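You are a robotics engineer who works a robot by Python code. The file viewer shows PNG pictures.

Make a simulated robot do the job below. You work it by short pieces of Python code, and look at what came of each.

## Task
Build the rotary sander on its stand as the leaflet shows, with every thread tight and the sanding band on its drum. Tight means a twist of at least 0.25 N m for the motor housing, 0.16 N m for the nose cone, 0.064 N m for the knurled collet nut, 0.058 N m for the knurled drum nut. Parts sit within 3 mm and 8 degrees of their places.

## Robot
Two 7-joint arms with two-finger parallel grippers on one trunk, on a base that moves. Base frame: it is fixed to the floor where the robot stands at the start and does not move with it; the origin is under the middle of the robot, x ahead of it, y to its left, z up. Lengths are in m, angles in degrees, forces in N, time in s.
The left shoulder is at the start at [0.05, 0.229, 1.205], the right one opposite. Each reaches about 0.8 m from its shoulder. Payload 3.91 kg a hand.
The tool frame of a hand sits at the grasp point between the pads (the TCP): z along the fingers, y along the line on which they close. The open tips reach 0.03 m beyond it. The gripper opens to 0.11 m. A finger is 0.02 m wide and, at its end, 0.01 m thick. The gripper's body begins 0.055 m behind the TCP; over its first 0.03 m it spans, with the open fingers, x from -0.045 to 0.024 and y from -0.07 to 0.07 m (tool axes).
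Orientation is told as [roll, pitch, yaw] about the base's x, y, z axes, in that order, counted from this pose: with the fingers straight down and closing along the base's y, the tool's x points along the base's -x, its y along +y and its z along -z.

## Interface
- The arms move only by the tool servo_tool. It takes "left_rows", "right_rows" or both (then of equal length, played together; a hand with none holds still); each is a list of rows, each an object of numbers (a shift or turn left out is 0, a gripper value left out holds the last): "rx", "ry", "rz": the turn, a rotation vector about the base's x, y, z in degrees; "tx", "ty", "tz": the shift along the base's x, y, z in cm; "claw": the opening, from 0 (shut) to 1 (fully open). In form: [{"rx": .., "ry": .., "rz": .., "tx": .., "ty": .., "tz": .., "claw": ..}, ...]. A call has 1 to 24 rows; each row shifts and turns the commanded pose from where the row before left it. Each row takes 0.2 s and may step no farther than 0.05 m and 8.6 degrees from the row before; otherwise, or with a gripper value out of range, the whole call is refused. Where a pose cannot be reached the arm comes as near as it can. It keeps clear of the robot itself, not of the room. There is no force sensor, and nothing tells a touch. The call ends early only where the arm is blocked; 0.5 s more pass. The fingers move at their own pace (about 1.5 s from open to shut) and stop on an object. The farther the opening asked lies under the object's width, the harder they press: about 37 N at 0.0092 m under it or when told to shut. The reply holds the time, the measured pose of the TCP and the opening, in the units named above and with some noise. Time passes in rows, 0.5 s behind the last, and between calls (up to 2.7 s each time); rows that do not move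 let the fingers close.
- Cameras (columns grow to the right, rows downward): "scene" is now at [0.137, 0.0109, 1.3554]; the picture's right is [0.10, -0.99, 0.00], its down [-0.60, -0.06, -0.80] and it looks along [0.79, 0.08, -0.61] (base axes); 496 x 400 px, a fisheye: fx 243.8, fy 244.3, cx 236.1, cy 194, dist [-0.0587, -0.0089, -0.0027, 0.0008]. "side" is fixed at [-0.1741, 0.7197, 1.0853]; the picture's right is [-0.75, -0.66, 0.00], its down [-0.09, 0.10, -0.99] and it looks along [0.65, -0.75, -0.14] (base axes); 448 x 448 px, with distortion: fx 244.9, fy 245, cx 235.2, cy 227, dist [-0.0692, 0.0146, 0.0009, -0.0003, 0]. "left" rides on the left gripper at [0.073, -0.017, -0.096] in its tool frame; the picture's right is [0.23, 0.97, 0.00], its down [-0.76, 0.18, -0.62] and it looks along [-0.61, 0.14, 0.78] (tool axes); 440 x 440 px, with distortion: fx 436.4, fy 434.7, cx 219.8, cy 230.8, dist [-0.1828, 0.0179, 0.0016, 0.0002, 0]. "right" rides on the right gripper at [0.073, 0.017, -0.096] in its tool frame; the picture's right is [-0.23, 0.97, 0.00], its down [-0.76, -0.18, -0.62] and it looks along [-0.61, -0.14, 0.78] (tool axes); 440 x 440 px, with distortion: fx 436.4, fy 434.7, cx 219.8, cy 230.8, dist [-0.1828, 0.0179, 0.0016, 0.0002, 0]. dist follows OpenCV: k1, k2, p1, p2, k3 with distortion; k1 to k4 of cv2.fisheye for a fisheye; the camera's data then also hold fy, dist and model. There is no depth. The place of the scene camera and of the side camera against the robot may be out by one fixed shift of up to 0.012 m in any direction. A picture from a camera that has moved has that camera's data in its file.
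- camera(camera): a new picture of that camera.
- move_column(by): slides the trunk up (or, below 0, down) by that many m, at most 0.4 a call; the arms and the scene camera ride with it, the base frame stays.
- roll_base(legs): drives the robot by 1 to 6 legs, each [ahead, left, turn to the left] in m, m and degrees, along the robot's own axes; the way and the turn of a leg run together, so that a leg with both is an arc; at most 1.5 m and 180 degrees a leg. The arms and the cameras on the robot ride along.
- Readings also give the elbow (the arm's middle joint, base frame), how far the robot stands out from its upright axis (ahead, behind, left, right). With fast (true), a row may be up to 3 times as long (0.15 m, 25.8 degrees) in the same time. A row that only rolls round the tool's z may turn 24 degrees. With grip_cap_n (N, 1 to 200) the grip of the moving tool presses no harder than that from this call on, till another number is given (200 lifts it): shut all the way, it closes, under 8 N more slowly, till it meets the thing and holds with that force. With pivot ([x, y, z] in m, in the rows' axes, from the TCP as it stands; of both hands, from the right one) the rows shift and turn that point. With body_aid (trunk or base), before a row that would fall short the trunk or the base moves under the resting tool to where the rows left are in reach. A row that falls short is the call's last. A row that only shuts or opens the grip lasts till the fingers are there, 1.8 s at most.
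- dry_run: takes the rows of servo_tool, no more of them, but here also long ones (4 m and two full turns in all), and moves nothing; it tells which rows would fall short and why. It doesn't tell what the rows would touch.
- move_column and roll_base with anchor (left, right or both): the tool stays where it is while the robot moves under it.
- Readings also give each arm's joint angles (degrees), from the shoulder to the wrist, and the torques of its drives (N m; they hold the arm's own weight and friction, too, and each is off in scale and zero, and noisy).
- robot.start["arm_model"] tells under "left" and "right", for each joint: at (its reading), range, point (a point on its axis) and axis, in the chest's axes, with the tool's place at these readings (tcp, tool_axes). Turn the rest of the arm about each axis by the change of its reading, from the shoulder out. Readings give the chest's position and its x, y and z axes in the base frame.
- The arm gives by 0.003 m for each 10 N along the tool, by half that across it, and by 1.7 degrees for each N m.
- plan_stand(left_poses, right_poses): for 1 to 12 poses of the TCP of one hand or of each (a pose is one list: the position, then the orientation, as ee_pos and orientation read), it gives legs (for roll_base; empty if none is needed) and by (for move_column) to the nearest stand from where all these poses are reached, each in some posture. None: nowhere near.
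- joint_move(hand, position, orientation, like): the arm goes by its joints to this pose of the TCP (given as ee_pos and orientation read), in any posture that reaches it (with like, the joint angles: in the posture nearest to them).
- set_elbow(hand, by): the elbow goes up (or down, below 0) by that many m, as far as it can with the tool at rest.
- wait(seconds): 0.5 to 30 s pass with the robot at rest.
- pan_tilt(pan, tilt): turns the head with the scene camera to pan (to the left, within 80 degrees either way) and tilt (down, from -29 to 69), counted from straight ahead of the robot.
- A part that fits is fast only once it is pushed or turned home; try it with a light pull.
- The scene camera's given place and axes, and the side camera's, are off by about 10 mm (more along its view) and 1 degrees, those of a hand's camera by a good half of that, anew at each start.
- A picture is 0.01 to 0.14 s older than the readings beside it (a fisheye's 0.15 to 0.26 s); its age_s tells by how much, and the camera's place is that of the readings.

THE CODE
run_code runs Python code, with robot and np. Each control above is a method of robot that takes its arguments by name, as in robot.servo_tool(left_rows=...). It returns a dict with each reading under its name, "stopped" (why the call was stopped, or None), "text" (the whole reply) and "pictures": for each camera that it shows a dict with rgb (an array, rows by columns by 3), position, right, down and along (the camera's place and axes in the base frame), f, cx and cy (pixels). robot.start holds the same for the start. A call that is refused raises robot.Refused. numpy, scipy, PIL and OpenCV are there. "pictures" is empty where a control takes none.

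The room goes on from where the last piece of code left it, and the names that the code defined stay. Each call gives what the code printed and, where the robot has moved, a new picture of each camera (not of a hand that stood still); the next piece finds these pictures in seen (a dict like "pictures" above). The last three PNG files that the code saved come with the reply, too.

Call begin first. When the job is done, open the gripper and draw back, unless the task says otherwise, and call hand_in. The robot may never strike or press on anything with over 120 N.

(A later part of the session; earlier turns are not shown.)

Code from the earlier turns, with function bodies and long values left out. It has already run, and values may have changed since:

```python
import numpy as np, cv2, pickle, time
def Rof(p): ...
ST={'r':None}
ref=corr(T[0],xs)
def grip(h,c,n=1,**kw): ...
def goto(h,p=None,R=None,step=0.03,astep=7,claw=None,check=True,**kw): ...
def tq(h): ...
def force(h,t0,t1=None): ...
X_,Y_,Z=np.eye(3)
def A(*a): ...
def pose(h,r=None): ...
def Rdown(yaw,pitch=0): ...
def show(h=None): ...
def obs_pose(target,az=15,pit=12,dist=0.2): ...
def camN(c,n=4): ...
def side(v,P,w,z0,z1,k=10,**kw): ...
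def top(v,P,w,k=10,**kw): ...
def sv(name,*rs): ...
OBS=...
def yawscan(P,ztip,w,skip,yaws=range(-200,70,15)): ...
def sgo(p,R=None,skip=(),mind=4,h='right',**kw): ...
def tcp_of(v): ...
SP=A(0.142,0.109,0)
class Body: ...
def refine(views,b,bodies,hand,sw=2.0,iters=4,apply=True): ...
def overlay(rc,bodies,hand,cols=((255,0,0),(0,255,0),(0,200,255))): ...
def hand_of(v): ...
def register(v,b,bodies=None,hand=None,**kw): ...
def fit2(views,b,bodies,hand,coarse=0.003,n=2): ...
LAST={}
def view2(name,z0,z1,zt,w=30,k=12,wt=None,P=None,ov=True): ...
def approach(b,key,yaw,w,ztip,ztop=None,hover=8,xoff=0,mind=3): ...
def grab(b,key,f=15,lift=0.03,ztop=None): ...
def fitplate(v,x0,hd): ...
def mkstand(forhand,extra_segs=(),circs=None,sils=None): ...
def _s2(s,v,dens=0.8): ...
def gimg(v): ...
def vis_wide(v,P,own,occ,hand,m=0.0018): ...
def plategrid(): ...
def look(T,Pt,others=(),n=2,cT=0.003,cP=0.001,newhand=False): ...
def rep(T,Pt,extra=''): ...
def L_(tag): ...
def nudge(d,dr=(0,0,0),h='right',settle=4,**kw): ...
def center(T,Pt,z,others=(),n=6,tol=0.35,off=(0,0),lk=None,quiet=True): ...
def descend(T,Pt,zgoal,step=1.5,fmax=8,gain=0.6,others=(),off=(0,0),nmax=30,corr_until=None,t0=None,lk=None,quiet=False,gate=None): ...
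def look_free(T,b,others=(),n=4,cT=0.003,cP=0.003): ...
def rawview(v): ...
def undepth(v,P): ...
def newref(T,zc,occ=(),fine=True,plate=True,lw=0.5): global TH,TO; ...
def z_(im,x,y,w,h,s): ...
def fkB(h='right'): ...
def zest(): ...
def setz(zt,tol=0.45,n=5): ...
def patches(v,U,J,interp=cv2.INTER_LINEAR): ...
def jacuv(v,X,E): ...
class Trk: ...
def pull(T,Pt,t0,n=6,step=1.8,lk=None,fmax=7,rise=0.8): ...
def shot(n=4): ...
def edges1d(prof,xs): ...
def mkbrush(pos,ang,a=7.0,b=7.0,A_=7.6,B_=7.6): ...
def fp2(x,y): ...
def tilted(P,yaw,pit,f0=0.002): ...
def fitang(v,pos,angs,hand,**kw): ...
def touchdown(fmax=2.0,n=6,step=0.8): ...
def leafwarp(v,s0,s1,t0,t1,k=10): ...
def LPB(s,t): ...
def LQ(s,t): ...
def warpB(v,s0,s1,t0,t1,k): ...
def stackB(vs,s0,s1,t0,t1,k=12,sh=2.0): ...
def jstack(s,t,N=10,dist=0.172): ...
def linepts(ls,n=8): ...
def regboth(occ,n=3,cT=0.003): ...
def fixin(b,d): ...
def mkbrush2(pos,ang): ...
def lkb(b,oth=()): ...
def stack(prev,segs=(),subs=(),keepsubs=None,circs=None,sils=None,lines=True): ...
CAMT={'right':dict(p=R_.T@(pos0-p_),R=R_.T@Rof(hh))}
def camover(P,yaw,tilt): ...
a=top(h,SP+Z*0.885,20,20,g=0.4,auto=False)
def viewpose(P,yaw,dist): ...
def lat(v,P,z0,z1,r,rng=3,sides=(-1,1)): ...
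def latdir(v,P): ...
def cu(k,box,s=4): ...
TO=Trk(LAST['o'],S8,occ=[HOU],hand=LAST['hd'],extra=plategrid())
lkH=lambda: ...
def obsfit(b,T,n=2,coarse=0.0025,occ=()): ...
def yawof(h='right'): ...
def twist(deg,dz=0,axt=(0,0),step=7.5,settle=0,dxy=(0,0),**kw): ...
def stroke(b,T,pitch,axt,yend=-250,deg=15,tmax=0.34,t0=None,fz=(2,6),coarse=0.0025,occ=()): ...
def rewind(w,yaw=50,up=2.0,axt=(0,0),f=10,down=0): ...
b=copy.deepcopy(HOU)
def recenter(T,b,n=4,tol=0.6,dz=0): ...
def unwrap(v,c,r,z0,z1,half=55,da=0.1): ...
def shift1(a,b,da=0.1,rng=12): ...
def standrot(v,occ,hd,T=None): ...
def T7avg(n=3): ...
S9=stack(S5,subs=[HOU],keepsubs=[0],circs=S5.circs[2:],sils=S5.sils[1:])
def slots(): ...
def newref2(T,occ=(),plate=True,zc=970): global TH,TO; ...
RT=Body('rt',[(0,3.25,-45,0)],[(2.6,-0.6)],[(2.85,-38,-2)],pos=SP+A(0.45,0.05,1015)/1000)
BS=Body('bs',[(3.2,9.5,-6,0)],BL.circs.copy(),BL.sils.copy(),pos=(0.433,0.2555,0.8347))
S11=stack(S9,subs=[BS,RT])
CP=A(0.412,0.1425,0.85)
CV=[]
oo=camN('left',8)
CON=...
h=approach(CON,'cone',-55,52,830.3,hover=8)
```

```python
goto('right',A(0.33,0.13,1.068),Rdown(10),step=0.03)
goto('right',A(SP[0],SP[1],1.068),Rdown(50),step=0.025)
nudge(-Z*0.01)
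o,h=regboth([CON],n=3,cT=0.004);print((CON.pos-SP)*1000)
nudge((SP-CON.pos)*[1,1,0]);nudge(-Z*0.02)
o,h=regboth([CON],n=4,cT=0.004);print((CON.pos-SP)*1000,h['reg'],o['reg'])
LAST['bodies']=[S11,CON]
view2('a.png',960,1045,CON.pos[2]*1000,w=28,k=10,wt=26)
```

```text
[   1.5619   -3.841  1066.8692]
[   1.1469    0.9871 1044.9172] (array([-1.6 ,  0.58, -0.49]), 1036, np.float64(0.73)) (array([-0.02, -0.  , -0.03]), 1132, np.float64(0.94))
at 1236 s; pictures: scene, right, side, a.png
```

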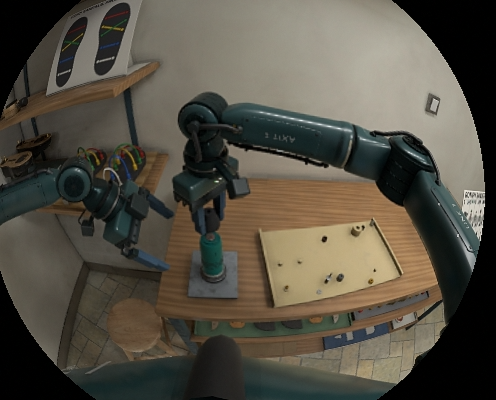

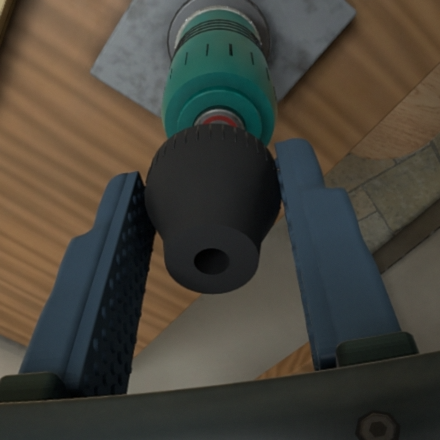

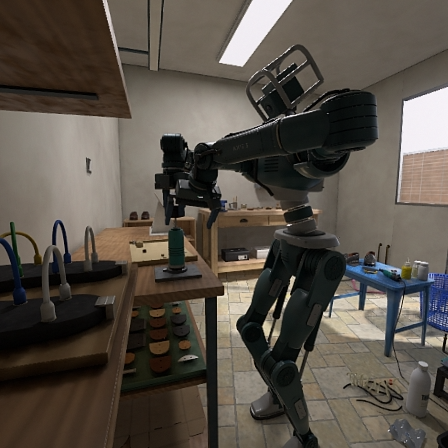

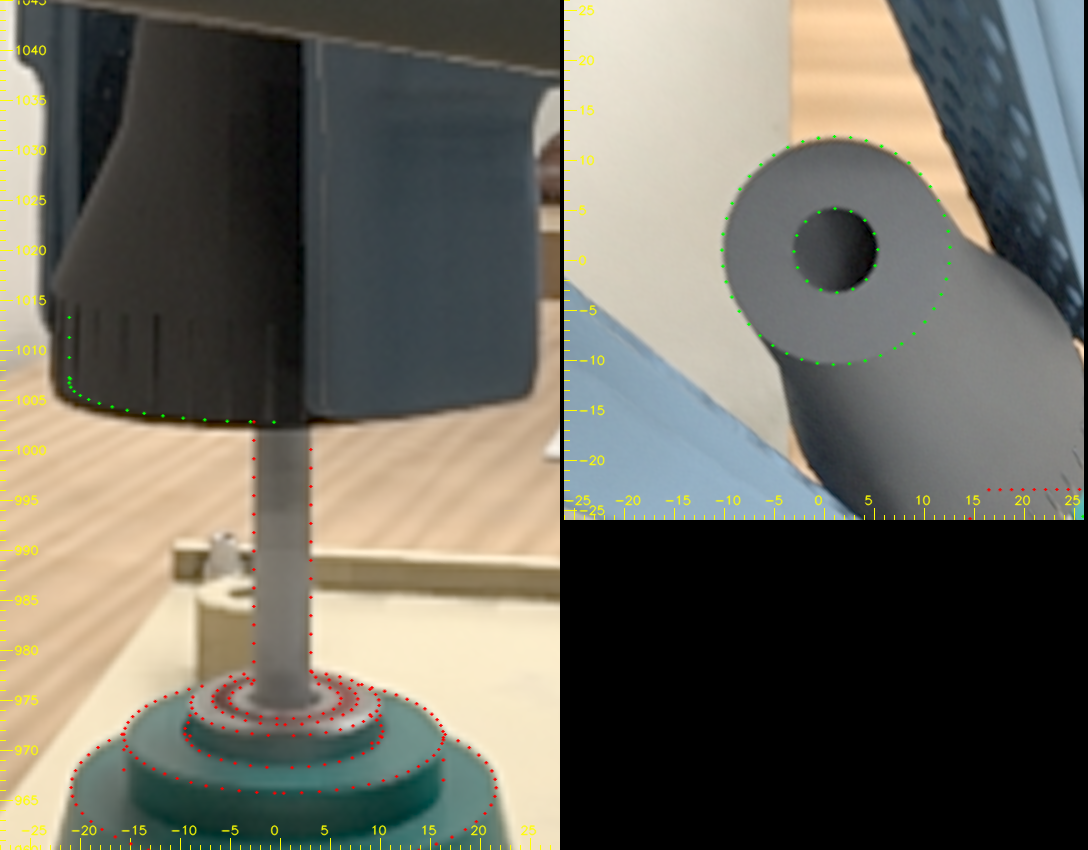

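```python
CON.segs=[(4.2,13.3,-12,0,11.4),(4.2,20.4,-27,-12,13.3),(16,20.5,-36,-27)];CON.circs=np.array([(11.4,0),(4.2,0),(20.5,-36)]);CON.sils=np.array([(20.5,-35.5,-28)])
CON.pos=CON.pos+A(-0.5,1.8,-2.2)/1000
o,h=LAST['o'],LAST['h']
for it in range(3):
    fit2([h,o],CON,[S11,CON],LAST['hd'],coarse=0.0015);print(np.round((CON.pos-SP)*1000,2),CON.res,CON.q)
    refine([h,o],CON,[S11,CON],LAST['hd'],iters=2)
    CON.circs[2,0]=CON.sils[0,0]=20.45
p,R=tcp_of(h);print('in tool',np.round(R.T@(CON.pos-p)*1000,2))
view2('a.png',990,1045,CON.pos[2]*1000-18,w=28,k=12,wt=34)
```

```text
[  -0.14    2.53 1042.56] 0.18 [0.46, 0.77]
cone circs [[11.56, 0.17], [4.35, 0.25], [20.37, -36.13]] sils [[20.57, -35.5, -28.0]] q [np.float64(0.5), np.float64(0.69), np.float64(0.77), np.float64(0.72)]
[  -0.01    2.51 1042.59] 0.08 [0.61, 0.79]
cone circs [[11.59, 0.2], [4.33, 0.31], [20.26, -36.24]] sils [[20.48, -35.5, -28.0]] q [np.float64(0.6), np.float64(0.87), np.float64(0.83), np.float64(0.73)]
[   0.03    2.49 1042.67] 0.04 [0.6, 0.78]
cone circs [[11.59, 0.15], [4.33, 0.27], [20.22, -36.34]] sils [[20.47, -35.5, -28.0]] q [np.float64(0.62), np.float64(0.89), np.float64(0.83), np.float64(0.69)]
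in tool [-1.47  0.24 -5.02]
at 1236 s; pictures: a.png
```

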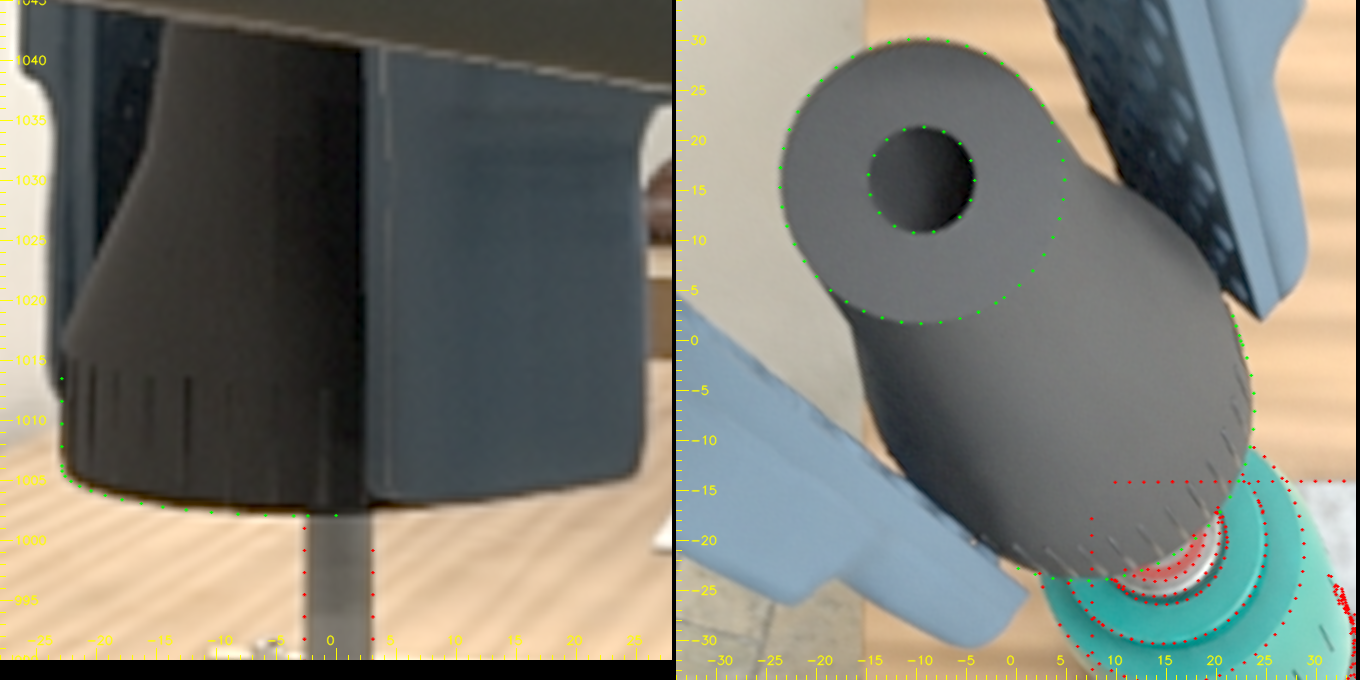

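```python
CON.circs[2,0]=20.35;CON.inhand=Rof(h).T@(CON.pos-h['position'])
center(S11,CON,1041,off=(0.1,-0.25),tol=0.6)
descend(S11,CON,1013,step=4,fmax=4,off=(0.1,-0.25),gate=(1012,1035,1.0),nmax=20)
t0=LAST['t0']
if CON.pos[2]<1.0145: descend(S11,CON,1002,step=1.0,fmax=4,off=(0.1,-0.3),gate=(1006,1012,0.6),t0=t0,nmax=24)
view2('a.png',950,1020,CON.pos[2]*1000-18,w=28,k=10,wt=34)
```

```text
d=(+0.10,-0.34) z=1040.63 res=0.14 q=[0.62, 0.81] reg=0.7,0.94 sl=(-0.2,0.2,-0.5) centred in 2
d=(-1.33,-0.23) z=1036.90 res=0.01 q=[0.59, 0.46] reg=0.7,0.93 sl=(-0.3,0.5,-0.7) F=[-0. -0. -0.] lag=0.3
d=(-0.28,-0.23) z=1033.30 res=0.09 q=[0.61, 0.49] reg=0.67,0.91 sl=(-0.3,0.4,-0.7) F=[-0.6  0.1  0.1] lag=0.6
d=(+0.40,-0.76) z=1029.67 res=0.08 q=[0.62, 0.47] reg=0.62,0.9 sl=(-0.1,0.1,-0.3) F=[ 0.6 -0.3  0.3] lag=0.9
d=(+0.11,-0.84) z=1025.98 res=0.12 q=[0.58, 0.51] reg=0.6,0.88 sl=(-0.4,0.5,-0.9) F=[-0.5 -0.3  0.4] lag=1.2
d=(+1.42,+0.33) z=1021.27 res=0.13 q=[0.58, 0.57] reg=0.56,0.86 sl=(-0.4,0.5,-0.9) F=[-1.1  0.5  0.5] lag=0.3
d=(-0.84,-0.88) z=1021.21 res=0.01 q=[0.61, 0.57] reg=0.57,0.86 sl=(-0.2,0.4,-0.6) F=[-0.3 -0.   0.5] lag=0.2
d=(-0.89,+0.16) z=1021.19 res=0.09 q=[0.6, 0.59] reg=0.59,0.87 sl=(-0.3,0.3,-0.7) F=[ 0.1 -0.1  0.2] lag=0.2
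d=(+0.13,+0.24) z=1021.14 res=0.14 q=[0.55, 0.57] reg=0.57,0.86 sl=(-0.4,0.5,-1.0) F=[-0.2 -0.1  0.3] lag=0.1
d=(+0.21,+0.29) z=1017.30 res=0.05 q=[0.56, 0.55] reg=0.56,0.85 sl=(-0.3,0.4,-0.8) F=[-0.4  0.3  0.1] lag=0.3
d=(+0.32,+0.08) z=1012.54 res=0.07 q=[0.59, 0.56] reg=0.53,0.9 sl=(-0.3,0.5,-0.6) F=[-0.5  0.5  0.1] lag=0.0
goal
d=(+0.34,-0.74) z=1011.48 res=0.04 q=[0.57, 0.55] reg=0.5,0.9 sl=(-0.3,0.5,-0.7) F=[-0.   0.7  0.5] lag=0.0
d=(+0.30,-0.80) z=1011.56 res=0.03 q=[0.58, 0.58] reg=0.51,0.9 sl=(-0.3,0.4,-0.6) F=[-0.4  0.5  0.6] lag=1.1
d=(+0.29,-0.87) z=1010.47 res=0.04 q=[0.59, 0.51] reg=0.5,0.93 sl=(-0.2,0.3,-0.4) F=[-0.2  0.5  0.3] lag=0.9
d=(-0.12,-0.70) z=1009.43 res=0.05 q=[0.6, 0.56] reg=0.5,0.93 sl=(-0.3,0.4,-0.5) F=[-1.2  1.6  0.2] lag=0.8
d=(-0.10,-0.69) z=1009.40 res=0.06 q=[0.6, 0.56] reg=0.5,0.93 sl=(-0.3,0.4,-0.4) F=[-0.9  1.3  0.3] lag=1.6
d=(-0.21,-0.26) z=1008.07 res=0.03 q=[0.59, 0.49] reg=0.52,0.93 sl=(-0.2,0.1,-0.4) F=[-2.3 -1.6  1.8] lag=1.1
d=(-0.22,-0.28) z=1008.05 res=0.0 q=[0.59, 0.51] reg=0.52,0.93 sl=(-0.2,0.1,-0.4) F=[-2.  -1.5  3.5] lag=2.0
d=(-0.21,-0.30) z=1008.09 res=0.05 q=[0.6, 0.51] reg=0.5,0.93 sl=(-0.2,0.2,-0.4) F=[-2.2  0.2  4.8] lag=2.9
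contact
at 1259 s; pictures: scene, right, side, a.png
```

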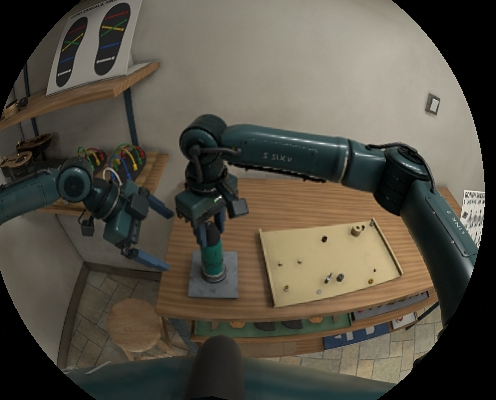

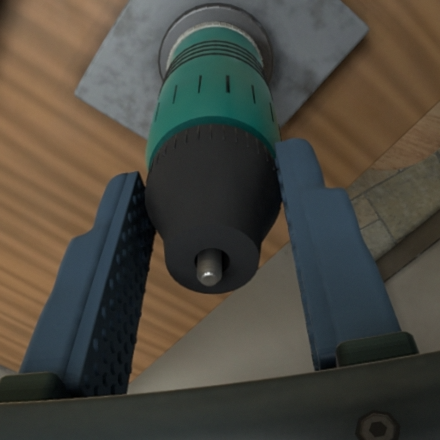

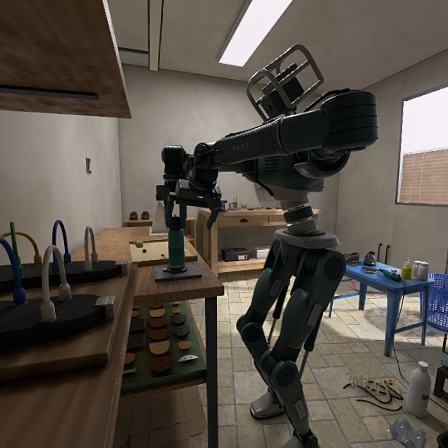

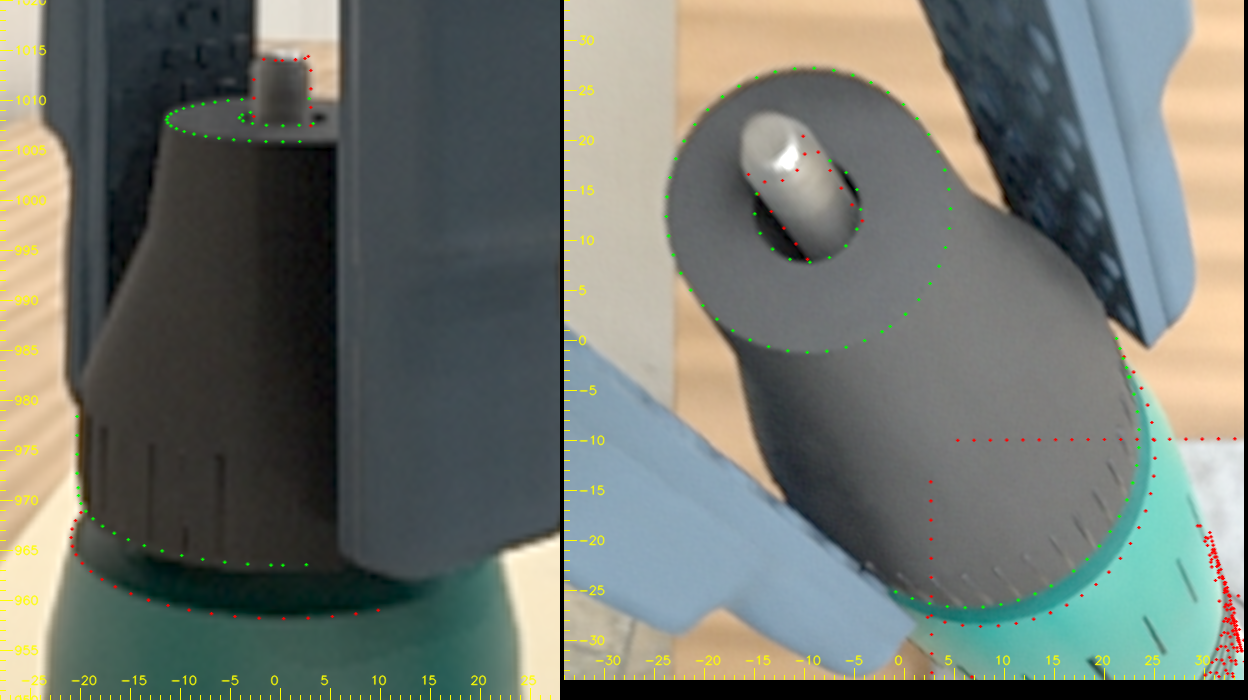

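```python
def moveobs(T,occ,z,pit=15,dist=0.25,az=None,extra=None,coarse=0.005):
    global TO
    p,R=obs_pose(SP+Z*z/1000,pit=pit,dist=dist,**({} if az is None else dict(az=az)));goto('left',p,R,step=0.015);nudge((0,0,0),h='left')
    o=camN('left',6);hd=(*pose('right'),ST['r']['right_gripper_width']);raw=o['position'].copy()
    o=register(o,T,[T]+list(occ),hd,coarse=coarse);print(o['reg'])
    TO=Trk(o,T,occ=list(occ),hand=hd,extra=slots(),lw=0.7);LAST.update(o=o,oraw=raw,opos=o['position'].copy());print(len(TO.P))
moveobs(S11,[CON],975,pit=6,dist=0.25)
CON.ax=A(0.1,-0.3,0)/1000
nudge(Z*0.0005,grip_cap_n=10);print(obsfit(CON,S11,coarse=0.0015))
print(stroke(CON,S11,2.0,(-1.4,0),t0=t0,fz=(2,5),tmax=0.30,yend=-45,coarse=0.001));show()
sv('a.png',overlay(side(LAST['o'],SP,30,925,1025,9),[S11,CON],LAST['hd']))
```

```text
(array([-0.37,  0.35,  0.04]), 0.26, 0.52)
1071
(np.float64(1008.1360887331199), np.float64(0.2730252116933558), 0.41, (array([-0.17,  0.12, -0.1 ]), 1071, np.float64(0.98)))
yaw 34.9 z=1008.04 lat=0.25 q=0.52 reg=0.99 [ 0.1 -0.1] T7=0.21 F=[ 0.2 -2.6  4.2] tcp=[  -1.     0.3 1003.6]
yaw 19.9 z=1007.59 lat=0.40 q=0.74 reg=0.98 [ 0.2 -0. ] T7=0.24 F=[-3.3 -1.5  2.2] tcp=[   0.6    0.7 1002.9]
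yaw 5.0 z=1008.07 lat=0.52 q=0.53 reg=0.96 [ 0.1 -0.2] T7=0.24 F=[-3.2  0.5  2.1] tcp=[   0.3    0.5 1002.8]
yaw -10.0 z=1007.95 lat=0.65 q=0.51 reg=0.98 [-0.1  0.2] T7=0.23 F=[-2.5 -1.7  2. ] tcp=[  -1.2    0.1 1003.2]
yaw -25.1 z=1007.74 lat=0.51 q=0.53 reg=0.98 [-0.1  0.1] T7=0.23 F=[-1.7 -1.7  3.7] tcp=[  -1.5    0.2 1003.1]
yaw -40.2 z=1007.59 lat=0.49 q=0.54 reg=0.97 [-0.2 -0. ] T7=0.20 F=[-0.6 -1.6  2.5] tcp=[  -2.6    0.6 1002.2]
end
left [ 12.5  68.2 984.3] [ 13.4 -43.6 -93. ] w 0.1093 q [ 73  70 -90 120 102 -40 -50] el [-0.34 -0.17  1.18]
right [ 139.4  109.6 1002.2] [ -0.2   0.1 -40.2] w 0.0404 q [ 85   7 -87  84 -95  92 -63] el [0.43 0.02 1.19]
at 1267 s; pictures: scene, right, left, side, a.png
```

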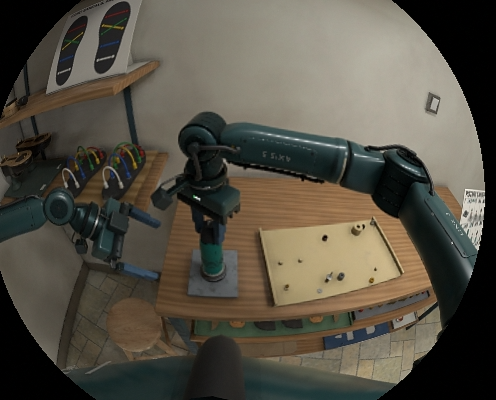

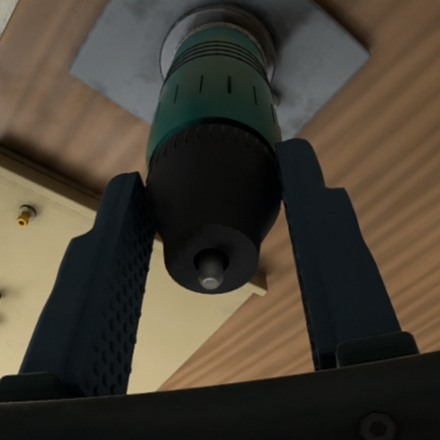

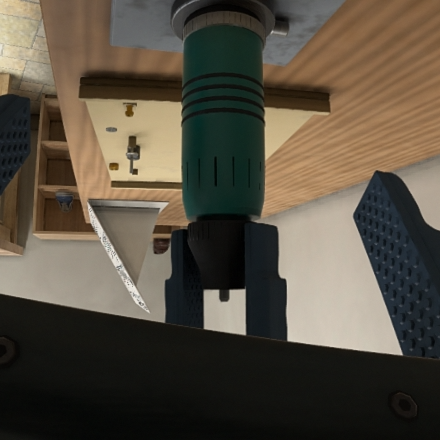

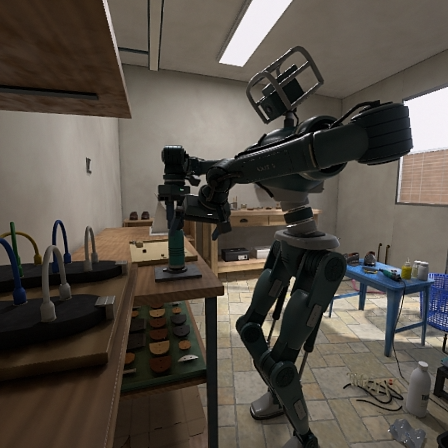

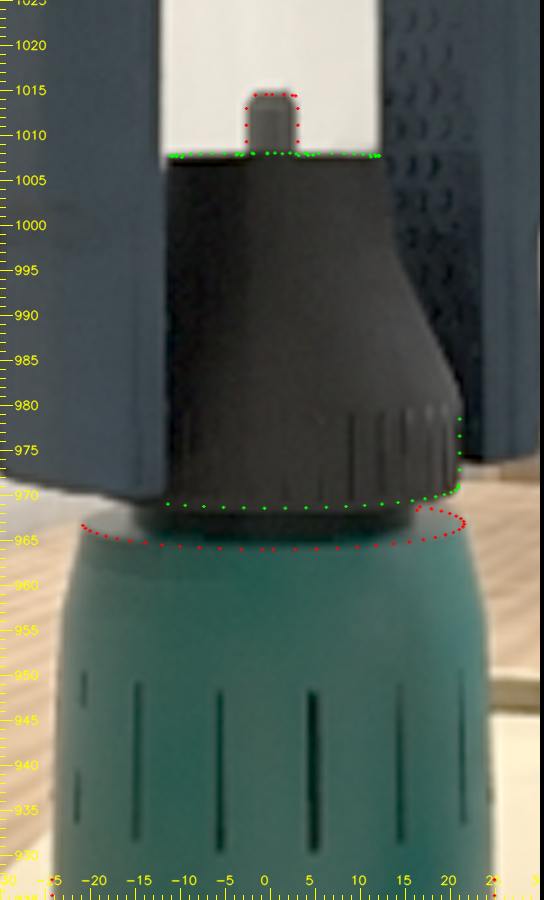

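```python
print(stroke(CON,S11,2.0,(-1.4,0),t0=t0,fz=(2,5),tmax=0.30,coarse=0.001));show('right')
sv('a.png',overlay(side(LAST['o'],SP,30,925,1025,9),[S11,CON],LAST['hd']))
```

```text
yaw -55.1 z=1007.36 lat=0.51 q=0.55 reg=0.98 [ 0.2 -0.1] T7=0.22 F=[-3.3 -1.3  1.9] tcp=[  -2.7    0.9 1002.2]
yaw -70.3 z=1007.37 lat=0.23 q=0.51 reg=0.98 [-0.   0.1] T7=0.23 F=[-2.5 -1.   4.2] tcp=[  -2.5    2.4 1001.7]
yaw -85.2 z=1007.42 lat=0.18 q=0.54 reg=0.97 [-0.1  0.1] T7=0.22 F=[ 0.5 -2.6  4.5] tcp=[  -2.5    2.7 1001.7]
yaw -100.4 z=1007.33 lat=0.18 q=0.54 reg=0.98 [ 0.  -0.1] T7=0.20 F=[ 0.4 -2.1  2.4] tcp=[  -1.4    3.2 1002.8]
yaw -115.2 z=1007.14 lat=0.21 q=0.52 reg=0.96 [-0.1  0. ] T7=0.21 F=[-0.3 -1.3  2.5] tcp=[  -1.3    3.3 1002.7]
yaw -130.0 z=1007.24 lat=0.13 q=0.41 reg=0.98 [ 0.2 -0.1] T7=0.23 F=[-2.3 -0.4  3.3] tcp=[  -1.2    3.6 1002.6]
yaw -145.2 z=1006.83 lat=0.20 q=0.48 reg=0.97 [-0.2  0.1] T7=0.20 F=[ 0.7 -1.8  2.6] tcp=[  -0.8    2.1 1002.8]
yaw -160.0 z=1006.57 lat=0.42 q=0.68 reg=0.98 [ 0.1 -0.1] T7=0.21 F=[-1.2 -1.1  2.5] tcp=[  -0.6    2.3 1002.7]
yaw -174.9 z=1006.49 lat=0.57 q=0.43 reg=0.97 [ 0.  -0.1] T7=0.19 F=[-2.3 -0.5  0.6] tcp=[  -1.5    1.9 1002.4]
yaw -190.2 z=1006.97 lat=0.62 q=0.51 reg=0.98 [-0.   0.1] T7=0.21 F=[-2.3 -0.2  2.3] tcp=[  -1.2    1.9 1002.4]
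yaw -205.3 z=1006.64 lat=0.53 q=0.47 reg=0.95 [-0.3  0.3] T7=0.21 F=[ 0.2 -0.1  4.5] tcp=[  -1.     1.8 1002.2]
yaw -220.3 z=1006.57 lat=0.45 q=0.48 reg=0.97 [ 0.2 -0.3] T7=0.19 F=[-0.3  1.6  2.5] tcp=[  -1.1    3.5 1002.1]
yaw -235.2 z=1006.42 lat=0.43 q=0.54 reg=0.97 [ 0.  -0.1] T7=0.21 F=[0.9 1.8 2.9] tcp=[  -0.9    3.3 1002. ]
end
right [ 141.1  112.3 1002. ] [ -0.1   0.  124.8] w 0.0404 q [  79    6  -80   84 -102   98  131] el [0.43 0.02 1.15]
at 1276 s; pictures: scene, right, side, a.png
```

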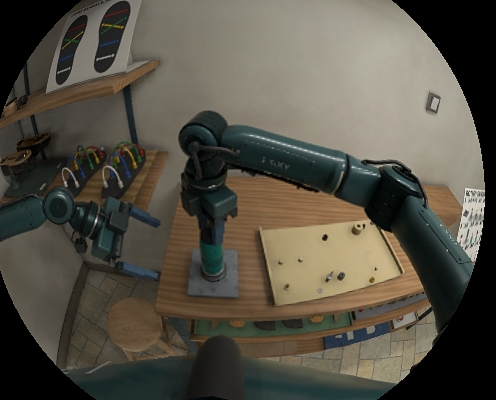

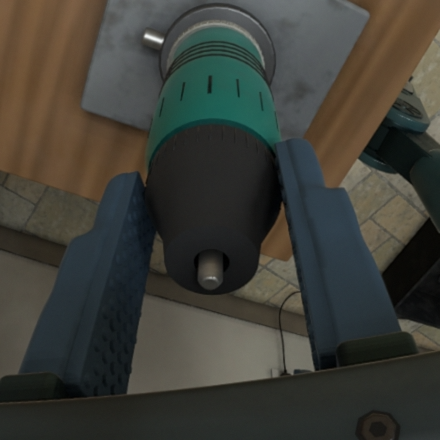

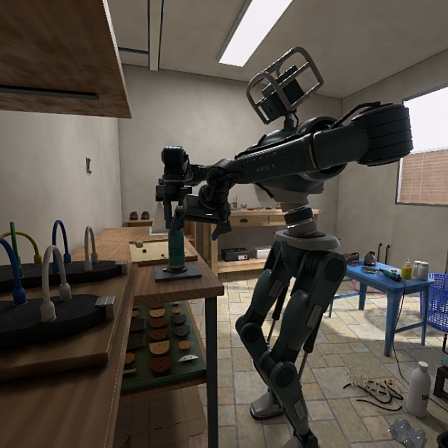

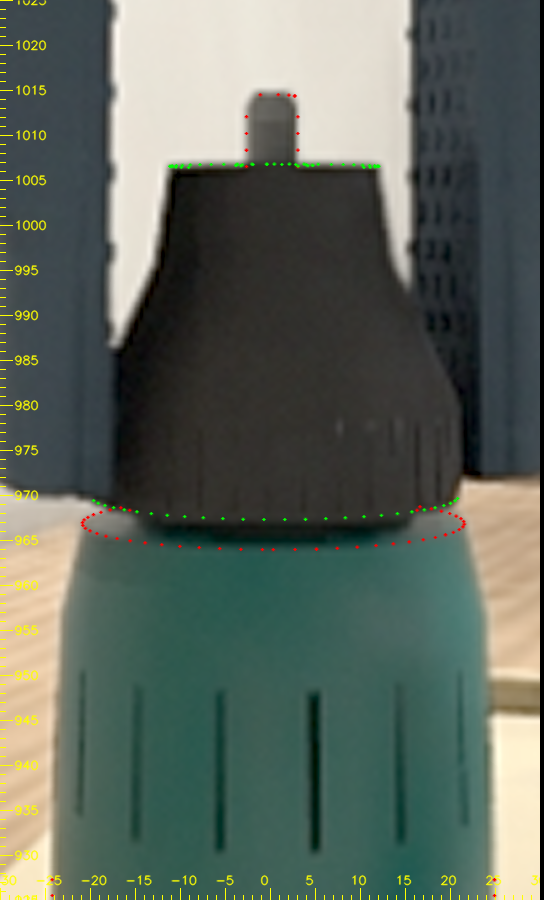

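```python
def ih(x,y,z): return CAMT['right']['R'].T@(A(x,y,z)/1000-CAMT['right']['p'])
rewind(54,50,up=2.0,axt=(-1.4,0));CON.inhand=ih(-0.3,0.1,-4.6);recenter(S11,CON)
t0=tq('right');grip('right',0.0,grip_cap_n=10);print(ST['r']['right_gripper_width'],np.round(-force('right',t0),1))
nudge(-Z*0.0005,settle=1)
print(stroke(CON,S11,2.0,(-0.3,0),t0=t0,fz=(1,4),tmax=0.28,coarse=0.001,yend=-256));show('right')
sv('a.png',overlay(side(LAST['o'],SP,30,925,1025,9),[S11,CON],LAST['hd']))
```

```text
recenter [-1.47  0.11 -0.38] [0.56, 0.52] 0.05 0.5 1006.5
recenter [-0.39  0.12 -0.29] [0.54, 0.52] 0.08 0.51 1006.51
0.0401 [ 0.1  0.3 -0.2 -0.1  0.1  0. ]
yaw 35.2 z=1006.78 lat=0.20 q=0.52 reg=0.97 [-0.   0.3] T7=0.23 F=[ 2.2 -3.7  0.3] tcp=[  -1.     1.2 1002. ]
yaw 20.1 z=1005.96 lat=0.38 q=0.76 reg=0.95 [-0.1 -0.4] T7=0.22 F=[-0.4  0.1  2.1] tcp=[  -1.1    1.2 1001.9]
yaw 5.3 z=1006.47 lat=0.59 q=0.55 reg=0.96 [0.3 0.4] T7=0.22 F=[-1.2 -2.3  2.3] tcp=[  -1.     1.2 1001.9]
yaw -9.5 z=1006.41 lat=0.58 q=0.51 reg=0.96 [0. 0.] T7=0.21 F=[-2.1 -1.3  2.3] tcp=[  -1.     1.3 1001.6]
yaw -24.8 z=1006.27 lat=0.68 q=0.49 reg=0.95 [-0.  -0.3] T7=0.21 F=[0.2 0.2 0.5] tcp=[  -1.7    1.  1000.7]
yaw -40.0 z=1006.06 lat=0.89 q=0.53 reg=0.95 [ 0. -0.] T7=0.24 F=[-1.   1.1 -0.1] tcp=[  -1.8    1.  1000.7]
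yaw -55.1 z=1005.93 lat=0.70 q=0.55 reg=0.95 [-0.1  0.1] T7=0.19 F=[ 1.9 -0.3  2.4] tcp=[  -1.8    1.  1000.6]
yaw -70.0 z=1005.84 lat=0.37 q=0.57 reg=0.95 [-0.  0.] T7=0.22 F=[3.3 0.  2.7] tcp=[  -1.9    0.9 1000.5]
yaw -84.7 z=1005.78 lat=0.28 q=0.59 reg=0.95 [ 0.1 -0.2] T7=0.21 F=[-0.   1.1  0.6] tcp=[  -1.8    0.9 1000.4]
yaw -100.0 z=1005.79 lat=0.27 q=0.6 reg=0.95 [-0.1 -0. ] T7=0.15 F=[ 1.4  0.6 -1.2] tcp=[  -1.8    0.9 1000.4]
yaw -115.0 z=1005.60 lat=0.24 q=0.49 reg=0.96 [-0.   0.3] T7=0.21 F=[1.4 1.  3.6] tcp=[  -1.8    0.9 1000.3]
yaw -130.0 z=1005.75 lat=0.23 q=0.37 reg=0.95 [ 0.1 -0.1] T7=0.22 F=[0.4 2.4 2.4] tcp=[  -1.8    0.9 1000.2]
yaw -145.0 z=1005.70 lat=0.17 q=0.54 reg=0.98 [-0.1  0.3] T7=0.21 F=[ 2.4 -1.6  2.1] tcp=[  -0.8    1.7 1000.8]
yaw -160.1 z=1004.95 lat=0.36 q=0.73 reg=0.95 [ 0.1 -0.1] T7=0.20 F=[ 2.4 -1.4  2.1] tcp=[  -0.9    1.8 1000.7]
yaw -175.1 z=1005.59 lat=0.68 q=0.56 reg=0.95 [ 0.1 -0.2] T7=0.21 F=[1.3 1.4 2. ] tcp=[  -0.9    1.6 1000.6]
yaw -189.8 z=1005.45 lat=0.46 q=0.52 reg=0.95 [0. 0.] T7=0.21 F=[1.3 1.4 2.1] tcp=[  -0.9    1.6 1000.5]
yaw -205.0 z=1005.25 lat=0.59 q=0.5 reg=0.94 [-0. -0.] T7=0.20 F=[1.2 2.1 2.1] tcp=[  -1.     1.6 1000.4]
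yaw -220.1 z=1005.07 lat=0.69 q=0.53 reg=0.94 [ 0. -0.] T7=0.20 F=[1.2 2.7 1.9] tcp=[  -1.     1.6 1000.4]
yaw -234.9 z=1005.07 lat=0.54 q=0.55 reg=0.94 [ 0.  -0.1] T7=0.22 F=[0.  3.5 0.6] tcp=[  -1.1    1.6 1000.3]
yaw -249.8 z=1004.90 lat=0.44 q=0.62 reg=0.94 [-0.   0.1] T7=0.19 F=[1.7 2.3 1.9] tcp=[  -0.4    1.1 1000.6]
end
right [ 141.6  110.1 1000.6] [ -0.1   0.2 110.2] w 0.0399 q [  78    6  -78   84 -103   99  145] el [0.42 0.02 1.15]
at 1304 s; pictures: scene, right, side, a.png
```

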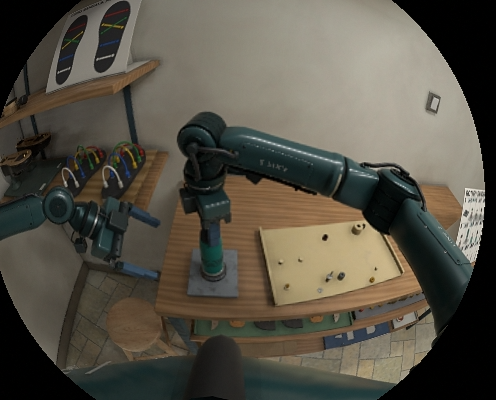

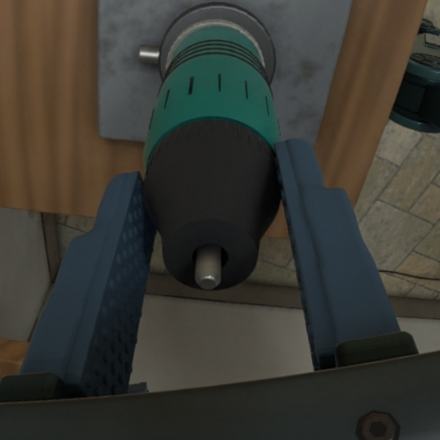

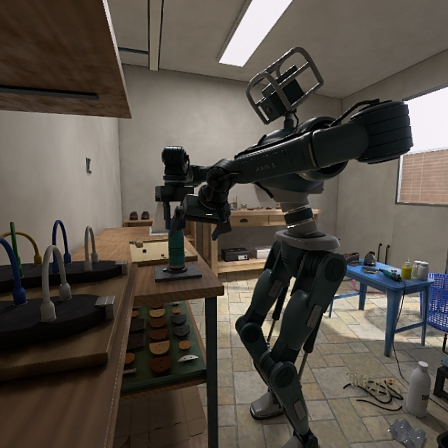

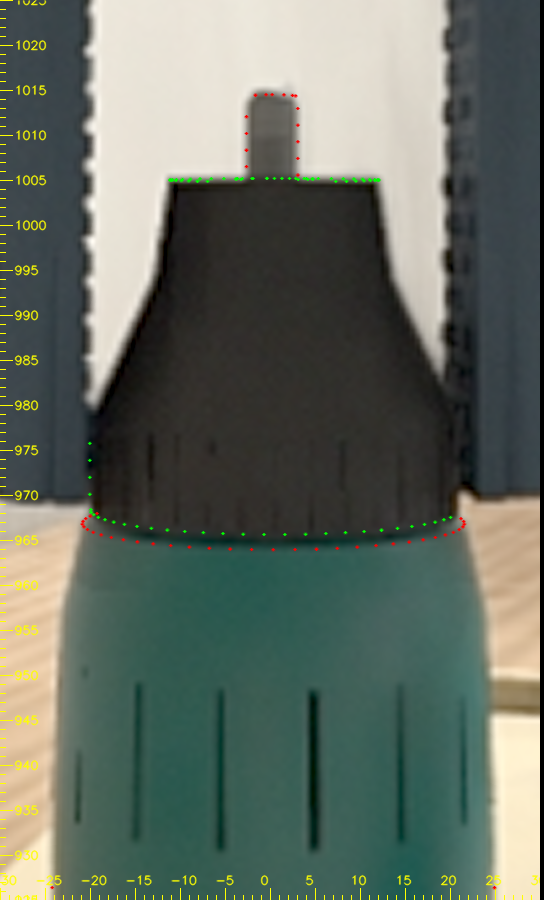

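```python
rewind(54,50,up=1.5,axt=(-0.3,0));CON.inhand=ih(-0.3,0.1,-4.2);recenter(S11,CON)
t0=tq('right');grip('right',0.0,grip_cap_n=12);print(ST['r']['right_gripper_width'],np.round(-force('right',t0),1))
print(stroke(CON,S11,2.0,(-0.3,0),t0=t0,fz=(-0.5,4),tmax=0.27,coarse=0.001,deg=7.5));show('right')
sv('a.png',overlay(side(LAST['o'],SP,30,925,1025,9),[S11,CON],LAST['hd']))
```

```text
recenter [-0.95  0.18  0.56] [0.52, 0.51] 0.08 0.5 1004.85
recenter [ 0.58  0.12 -0.76] [0.51, 0.54] 0.04 0.52 1004.84
0.0404 [ 0.6  0.  -0.1  0.   0.1  0. ]
yaw 42.3 z=1005.03 lat=0.21 q=0.51 reg=0.95 [-0.2  0. ] T7=0.22 F=[ 4.2 -1.2  0.5] tcp=[  -2.2    2.5 1001. ]
yaw 34.7 z=1005.04 lat=0.23 q=0.41 reg=0.95 [-0.1 -0. ] T7=0.17 F=[ 2.6 -0.1  0.8] tcp=[  -1.8    1.9 1002.2]
yaw 27.5 z=1004.41 lat=0.34 q=0.54 reg=0.94 [ 0.1 -0.1] T7=0.23 F=[ 1.6 -0.6 -0.1] tcp=[  -1.8    1.9 1002.2]
yaw 19.7 z=1003.78 lat=0.41 q=0.49 reg=0.94 [-0.  0.] T7=0.21 F=[-0.   0.3  0.3] tcp=[  -1.7    1.9 1002.1]
yaw 12.4 z=1004.49 lat=0.41 q=0.46 reg=0.94 [ 0. -0.] T7=0.16 F=[0.3 0.9 0.9] tcp=[  -1.7    2.  1002.1]
yaw 4.6 z=1004.87 lat=0.51 q=0.45 reg=0.95 [-0. -0.] T7=0.19 F=[ 0.5 -0.1  0.2] tcp=[  -1.6    2.  1002.1]
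yaw -2.6 z=1004.82 lat=0.39 q=0.46 reg=0.95 [0.  0.1] T7=0.19 F=[-0.1  0.7  0.6] tcp=[  -1.4    2.  1002. ]
yaw -10.2 z=1004.76 lat=0.70 q=0.48 reg=0.95 [ 0.4 -0.2] T7=0.22 F=[-0.8  3.7  0.6] tcp=[  -1.3    2.  1002. ]
yaw -17.6 z=1004.75 lat=0.70 q=0.46 reg=0.95 [ 0.1 -0.1] T7=0.23 F=[-1.   3.5 -0.9] tcp=[  -1.2    1.9 1001.9]
yaw -25.2 z=1004.68 lat=0.73 q=0.47 reg=0.95 [-0.3  0.2] T7=0.22 F=[3.7 1.3 0.3] tcp=[  -1.2    1.9 1001.9]
yaw -32.8 z=1004.58 lat=0.62 q=0.5 reg=0.94 [0.  0.2] T7=0.24 F=[2.9 1.1 0.5] tcp=[  -1.2    1.9 1001.9]
yaw -40.2 z=1004.50 lat=0.70 q=0.56 reg=0.94 [ 0. -0.] T7=0.22 F=[3.6 0.3 0.9] tcp=[  -1.2    1.8 1001.8]
yaw -47.8 z=1004.52 lat=0.67 q=0.55 reg=0.94 [ 0.1 -0.3] T7=0.23 F=[ 3.2 -0.8  1.1] tcp=[  -0.8    1.7 1001.1]
yaw -55.2 z=1004.38 lat=0.57 q=0.58 reg=0.94 [-0.1  0.2] T7=0.21 F=[ 4.4 -1.   0.6] tcp=[  -0.9    1.6 1001.1]
yaw -62.7 z=1004.42 lat=0.59 q=0.57 reg=0.94 [ 0.  -0.2] T7=0.25 F=[ 1.6  3.3 -1.1] tcp=[  -0.8    1.4 1001. ]
yaw -69.9 z=1004.28 lat=0.47 q=0.56 reg=0.93 [0.  0.1] T7=0.30 F=[ 1.3  2.2 -1.7] tcp=[  -0.2    0.8 1001.8]
torque
right [ 141.8  109.8 1001.8] [  0.2   0.1 -69.9] w 0.0406 q [ 85   7 -87  84 -96  92 -33] el [0.43 0.02 1.18]
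at 1325 s; pictures: scene, right, side, a.png
```

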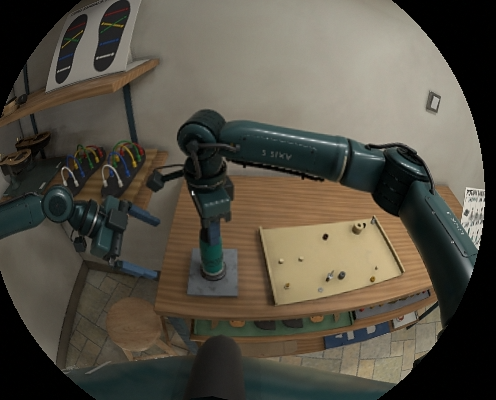

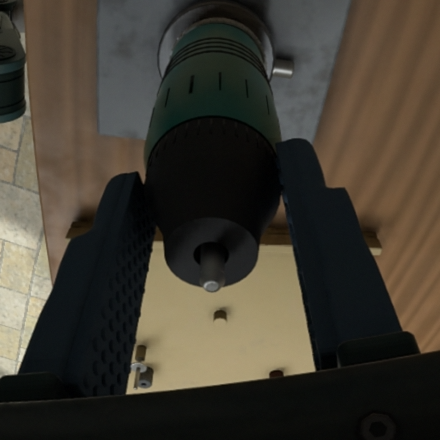

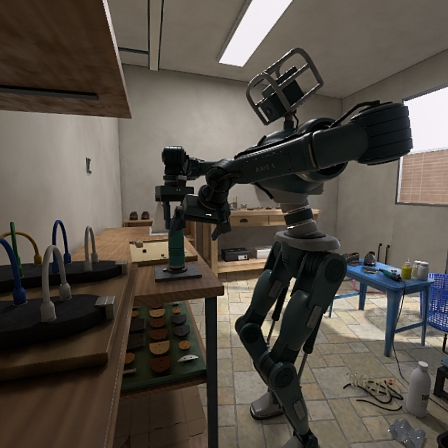

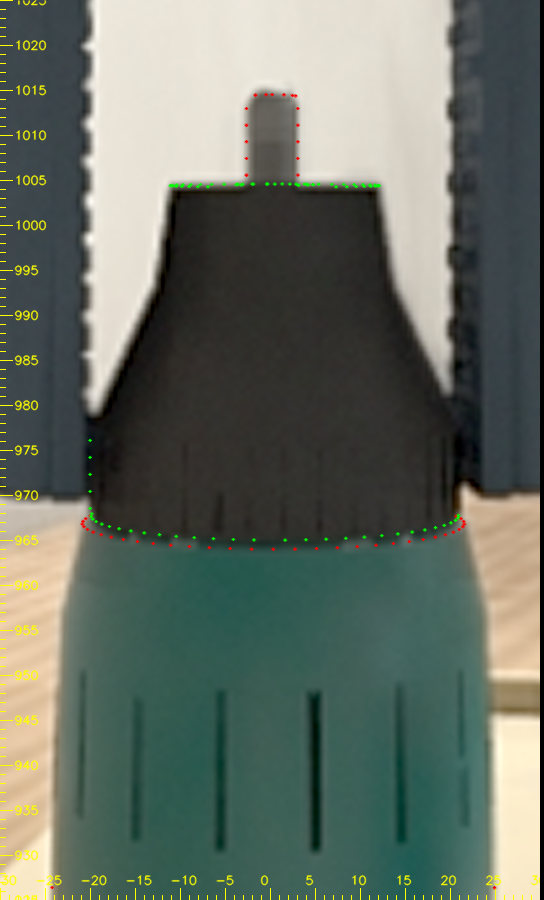

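```python
grip('right',0.0,grip_cap_n=20)
obsfit(CON,S11,n=4,coarse=0.001);u0=unwrap(LAST['o'],SP,23.3,938,949,half=45);c0=unwrap(LAST['o'],SP,20.4,969.5,976,half=45);y0=yawof();tot=0
for i in range(24):
    twist(2,0,axt=(-0.3,0));T7=tq('right')[6];z,l,q,rg=obsfit(CON,S11,n=4,coarse=0.001);s=shift1(u0,unwrap(LAST['o'],SP,23.3,938,949,half=45),rng=6)
    c1=unwrap(LAST['o'],SP,20.4,969.5,976,half=45);sc=shift1(c0,c1,rng=4);c0=c1;tot+=sc[0]
    print(f'hand {y0-yawof():.1f} cone {tot:.1f} ({sc[1]:.2f}) housing {s[0]} z={z:.2f} T7={T7:.2f} F={np.round(-force("right",t0)[:3],1)}')
    if T7>0.455 or abs(s[0])>1.5: break
```

```text
hand 1.6 cone 0.7 (0.61) housing 0.0 z=1004.30 T7=0.31 F=[ 0.9 -0.5 -4.6]
hand 3.5 cone 3.1 (0.79) housing 0.3 z=1004.31 T7=0.37 F=[ 0.3 -1.3 -7.3]
hand 5.4 cone 4.1 (0.61) housing 0.5 z=1004.29 T7=0.35 F=[ 3.5 -1.7 -7. ]
hand 7.6 cone 4.8 (0.62) housing 0.7 z=1004.26 T7=0.32 F=[ 1.  -0.5 -6.6]
hand 9.5 cone 4.8 (0.76) housing 0.9 z=1004.22 T7=0.36 F=[ 0.4  0.4 -5.1]
hand 11.3 cone 6.0 (0.81) housing 1.1 z=1004.27 T7=0.34 F=[ 0.6 -0.7 -4.9]
hand 13.7 cone 9.4 (0.72) housing 1.6 z=1004.24 T7=0.27 F=[ 2.6 -1.6  0.2]
at 1330 s; pictures: scene, right, side
```

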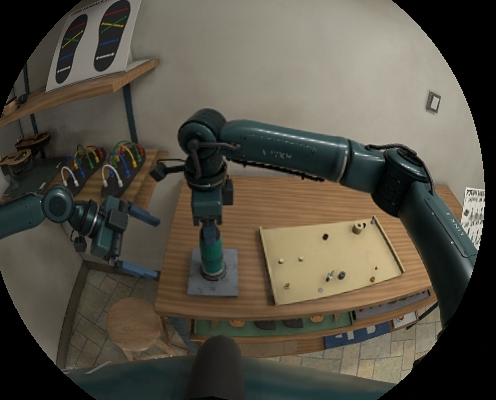

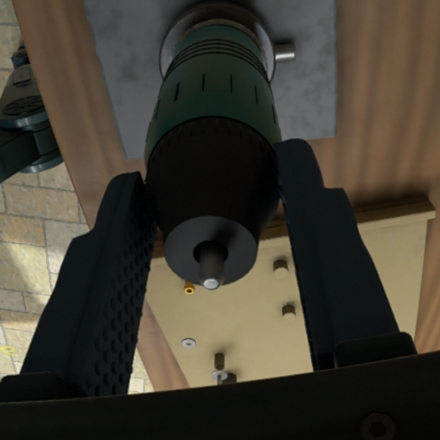

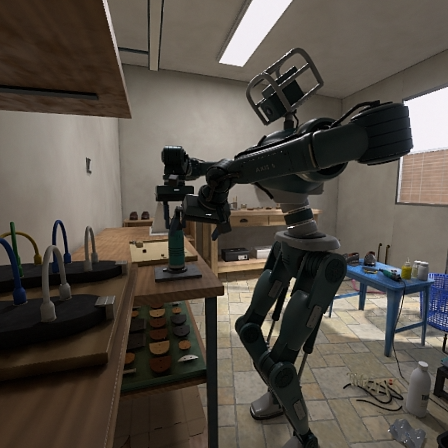

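```python
o=LAST['o'];print(standrot(o,[CON],LAST['hd']),o['reg'])
ref=TO.v
a=top(ref,SP+Z*0.833,90,3);b=top(o,SP+Z*0.833,90,3)
sv('a.png',a,b);sv('b.png',side(ref,SP,30,925,1025,8),side(o,SP,30,925,1025,8))
print(shift1(unwrap(ref,SP,23.3,938,949,half=45),unwrap(o,SP,23.3,938,949,half=45),rng=8),shift1(unwrap(ref,SP,26,849.5,856,half=45),unwrap(o,SP,26,849.5,856,half=45),rng=4))
```

```text
Traceback (most recent call last):
  File "code187", line 1, in <module>
    o=LAST['o'];print(standrot(o,[CON],LAST['hd']),o['reg'])
                      ~~~~~~~~^^^^^^^^^^^^^^^^^^^^
cv2.error: OpenCV(4.12.0) /io/opencv/modules/imgproc/src/imgwarp.cpp:1703: error: (-215:Assertion failed) !_map1.empty() in function 'remap'
at 1330 s; pictures: none, as the robot has not moved
```

```python
ref=TO.v;print(o['reg'])
a=top(ref,SP+Z*0.833,110,2.5);b=top(o,SP+Z*0.833,110,2.5)
sv('a.png',a,b);sv('b.png',side(ref,SP,30,925,1025,8),side(o,SP,30,925,1025,8))
print(shift1(unwrap(ref,SP,23.3,938,949,half=45),unwrap(o,SP,23.3,938,949,half=45),rng=8),shift1(unwrap(ref,SP,26,849.5,856,half=45),unwrap(o,SP,26,849.5,856,half=45),rng=4))
```

```text
(array([ 0.02,  0.12, -0.03]), 1052, np.float64(0.92))
(1.7, np.float32(0.99)) (1.1, np.float32(0.88))
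at 1330 s; pictures: a.png, b.png
```

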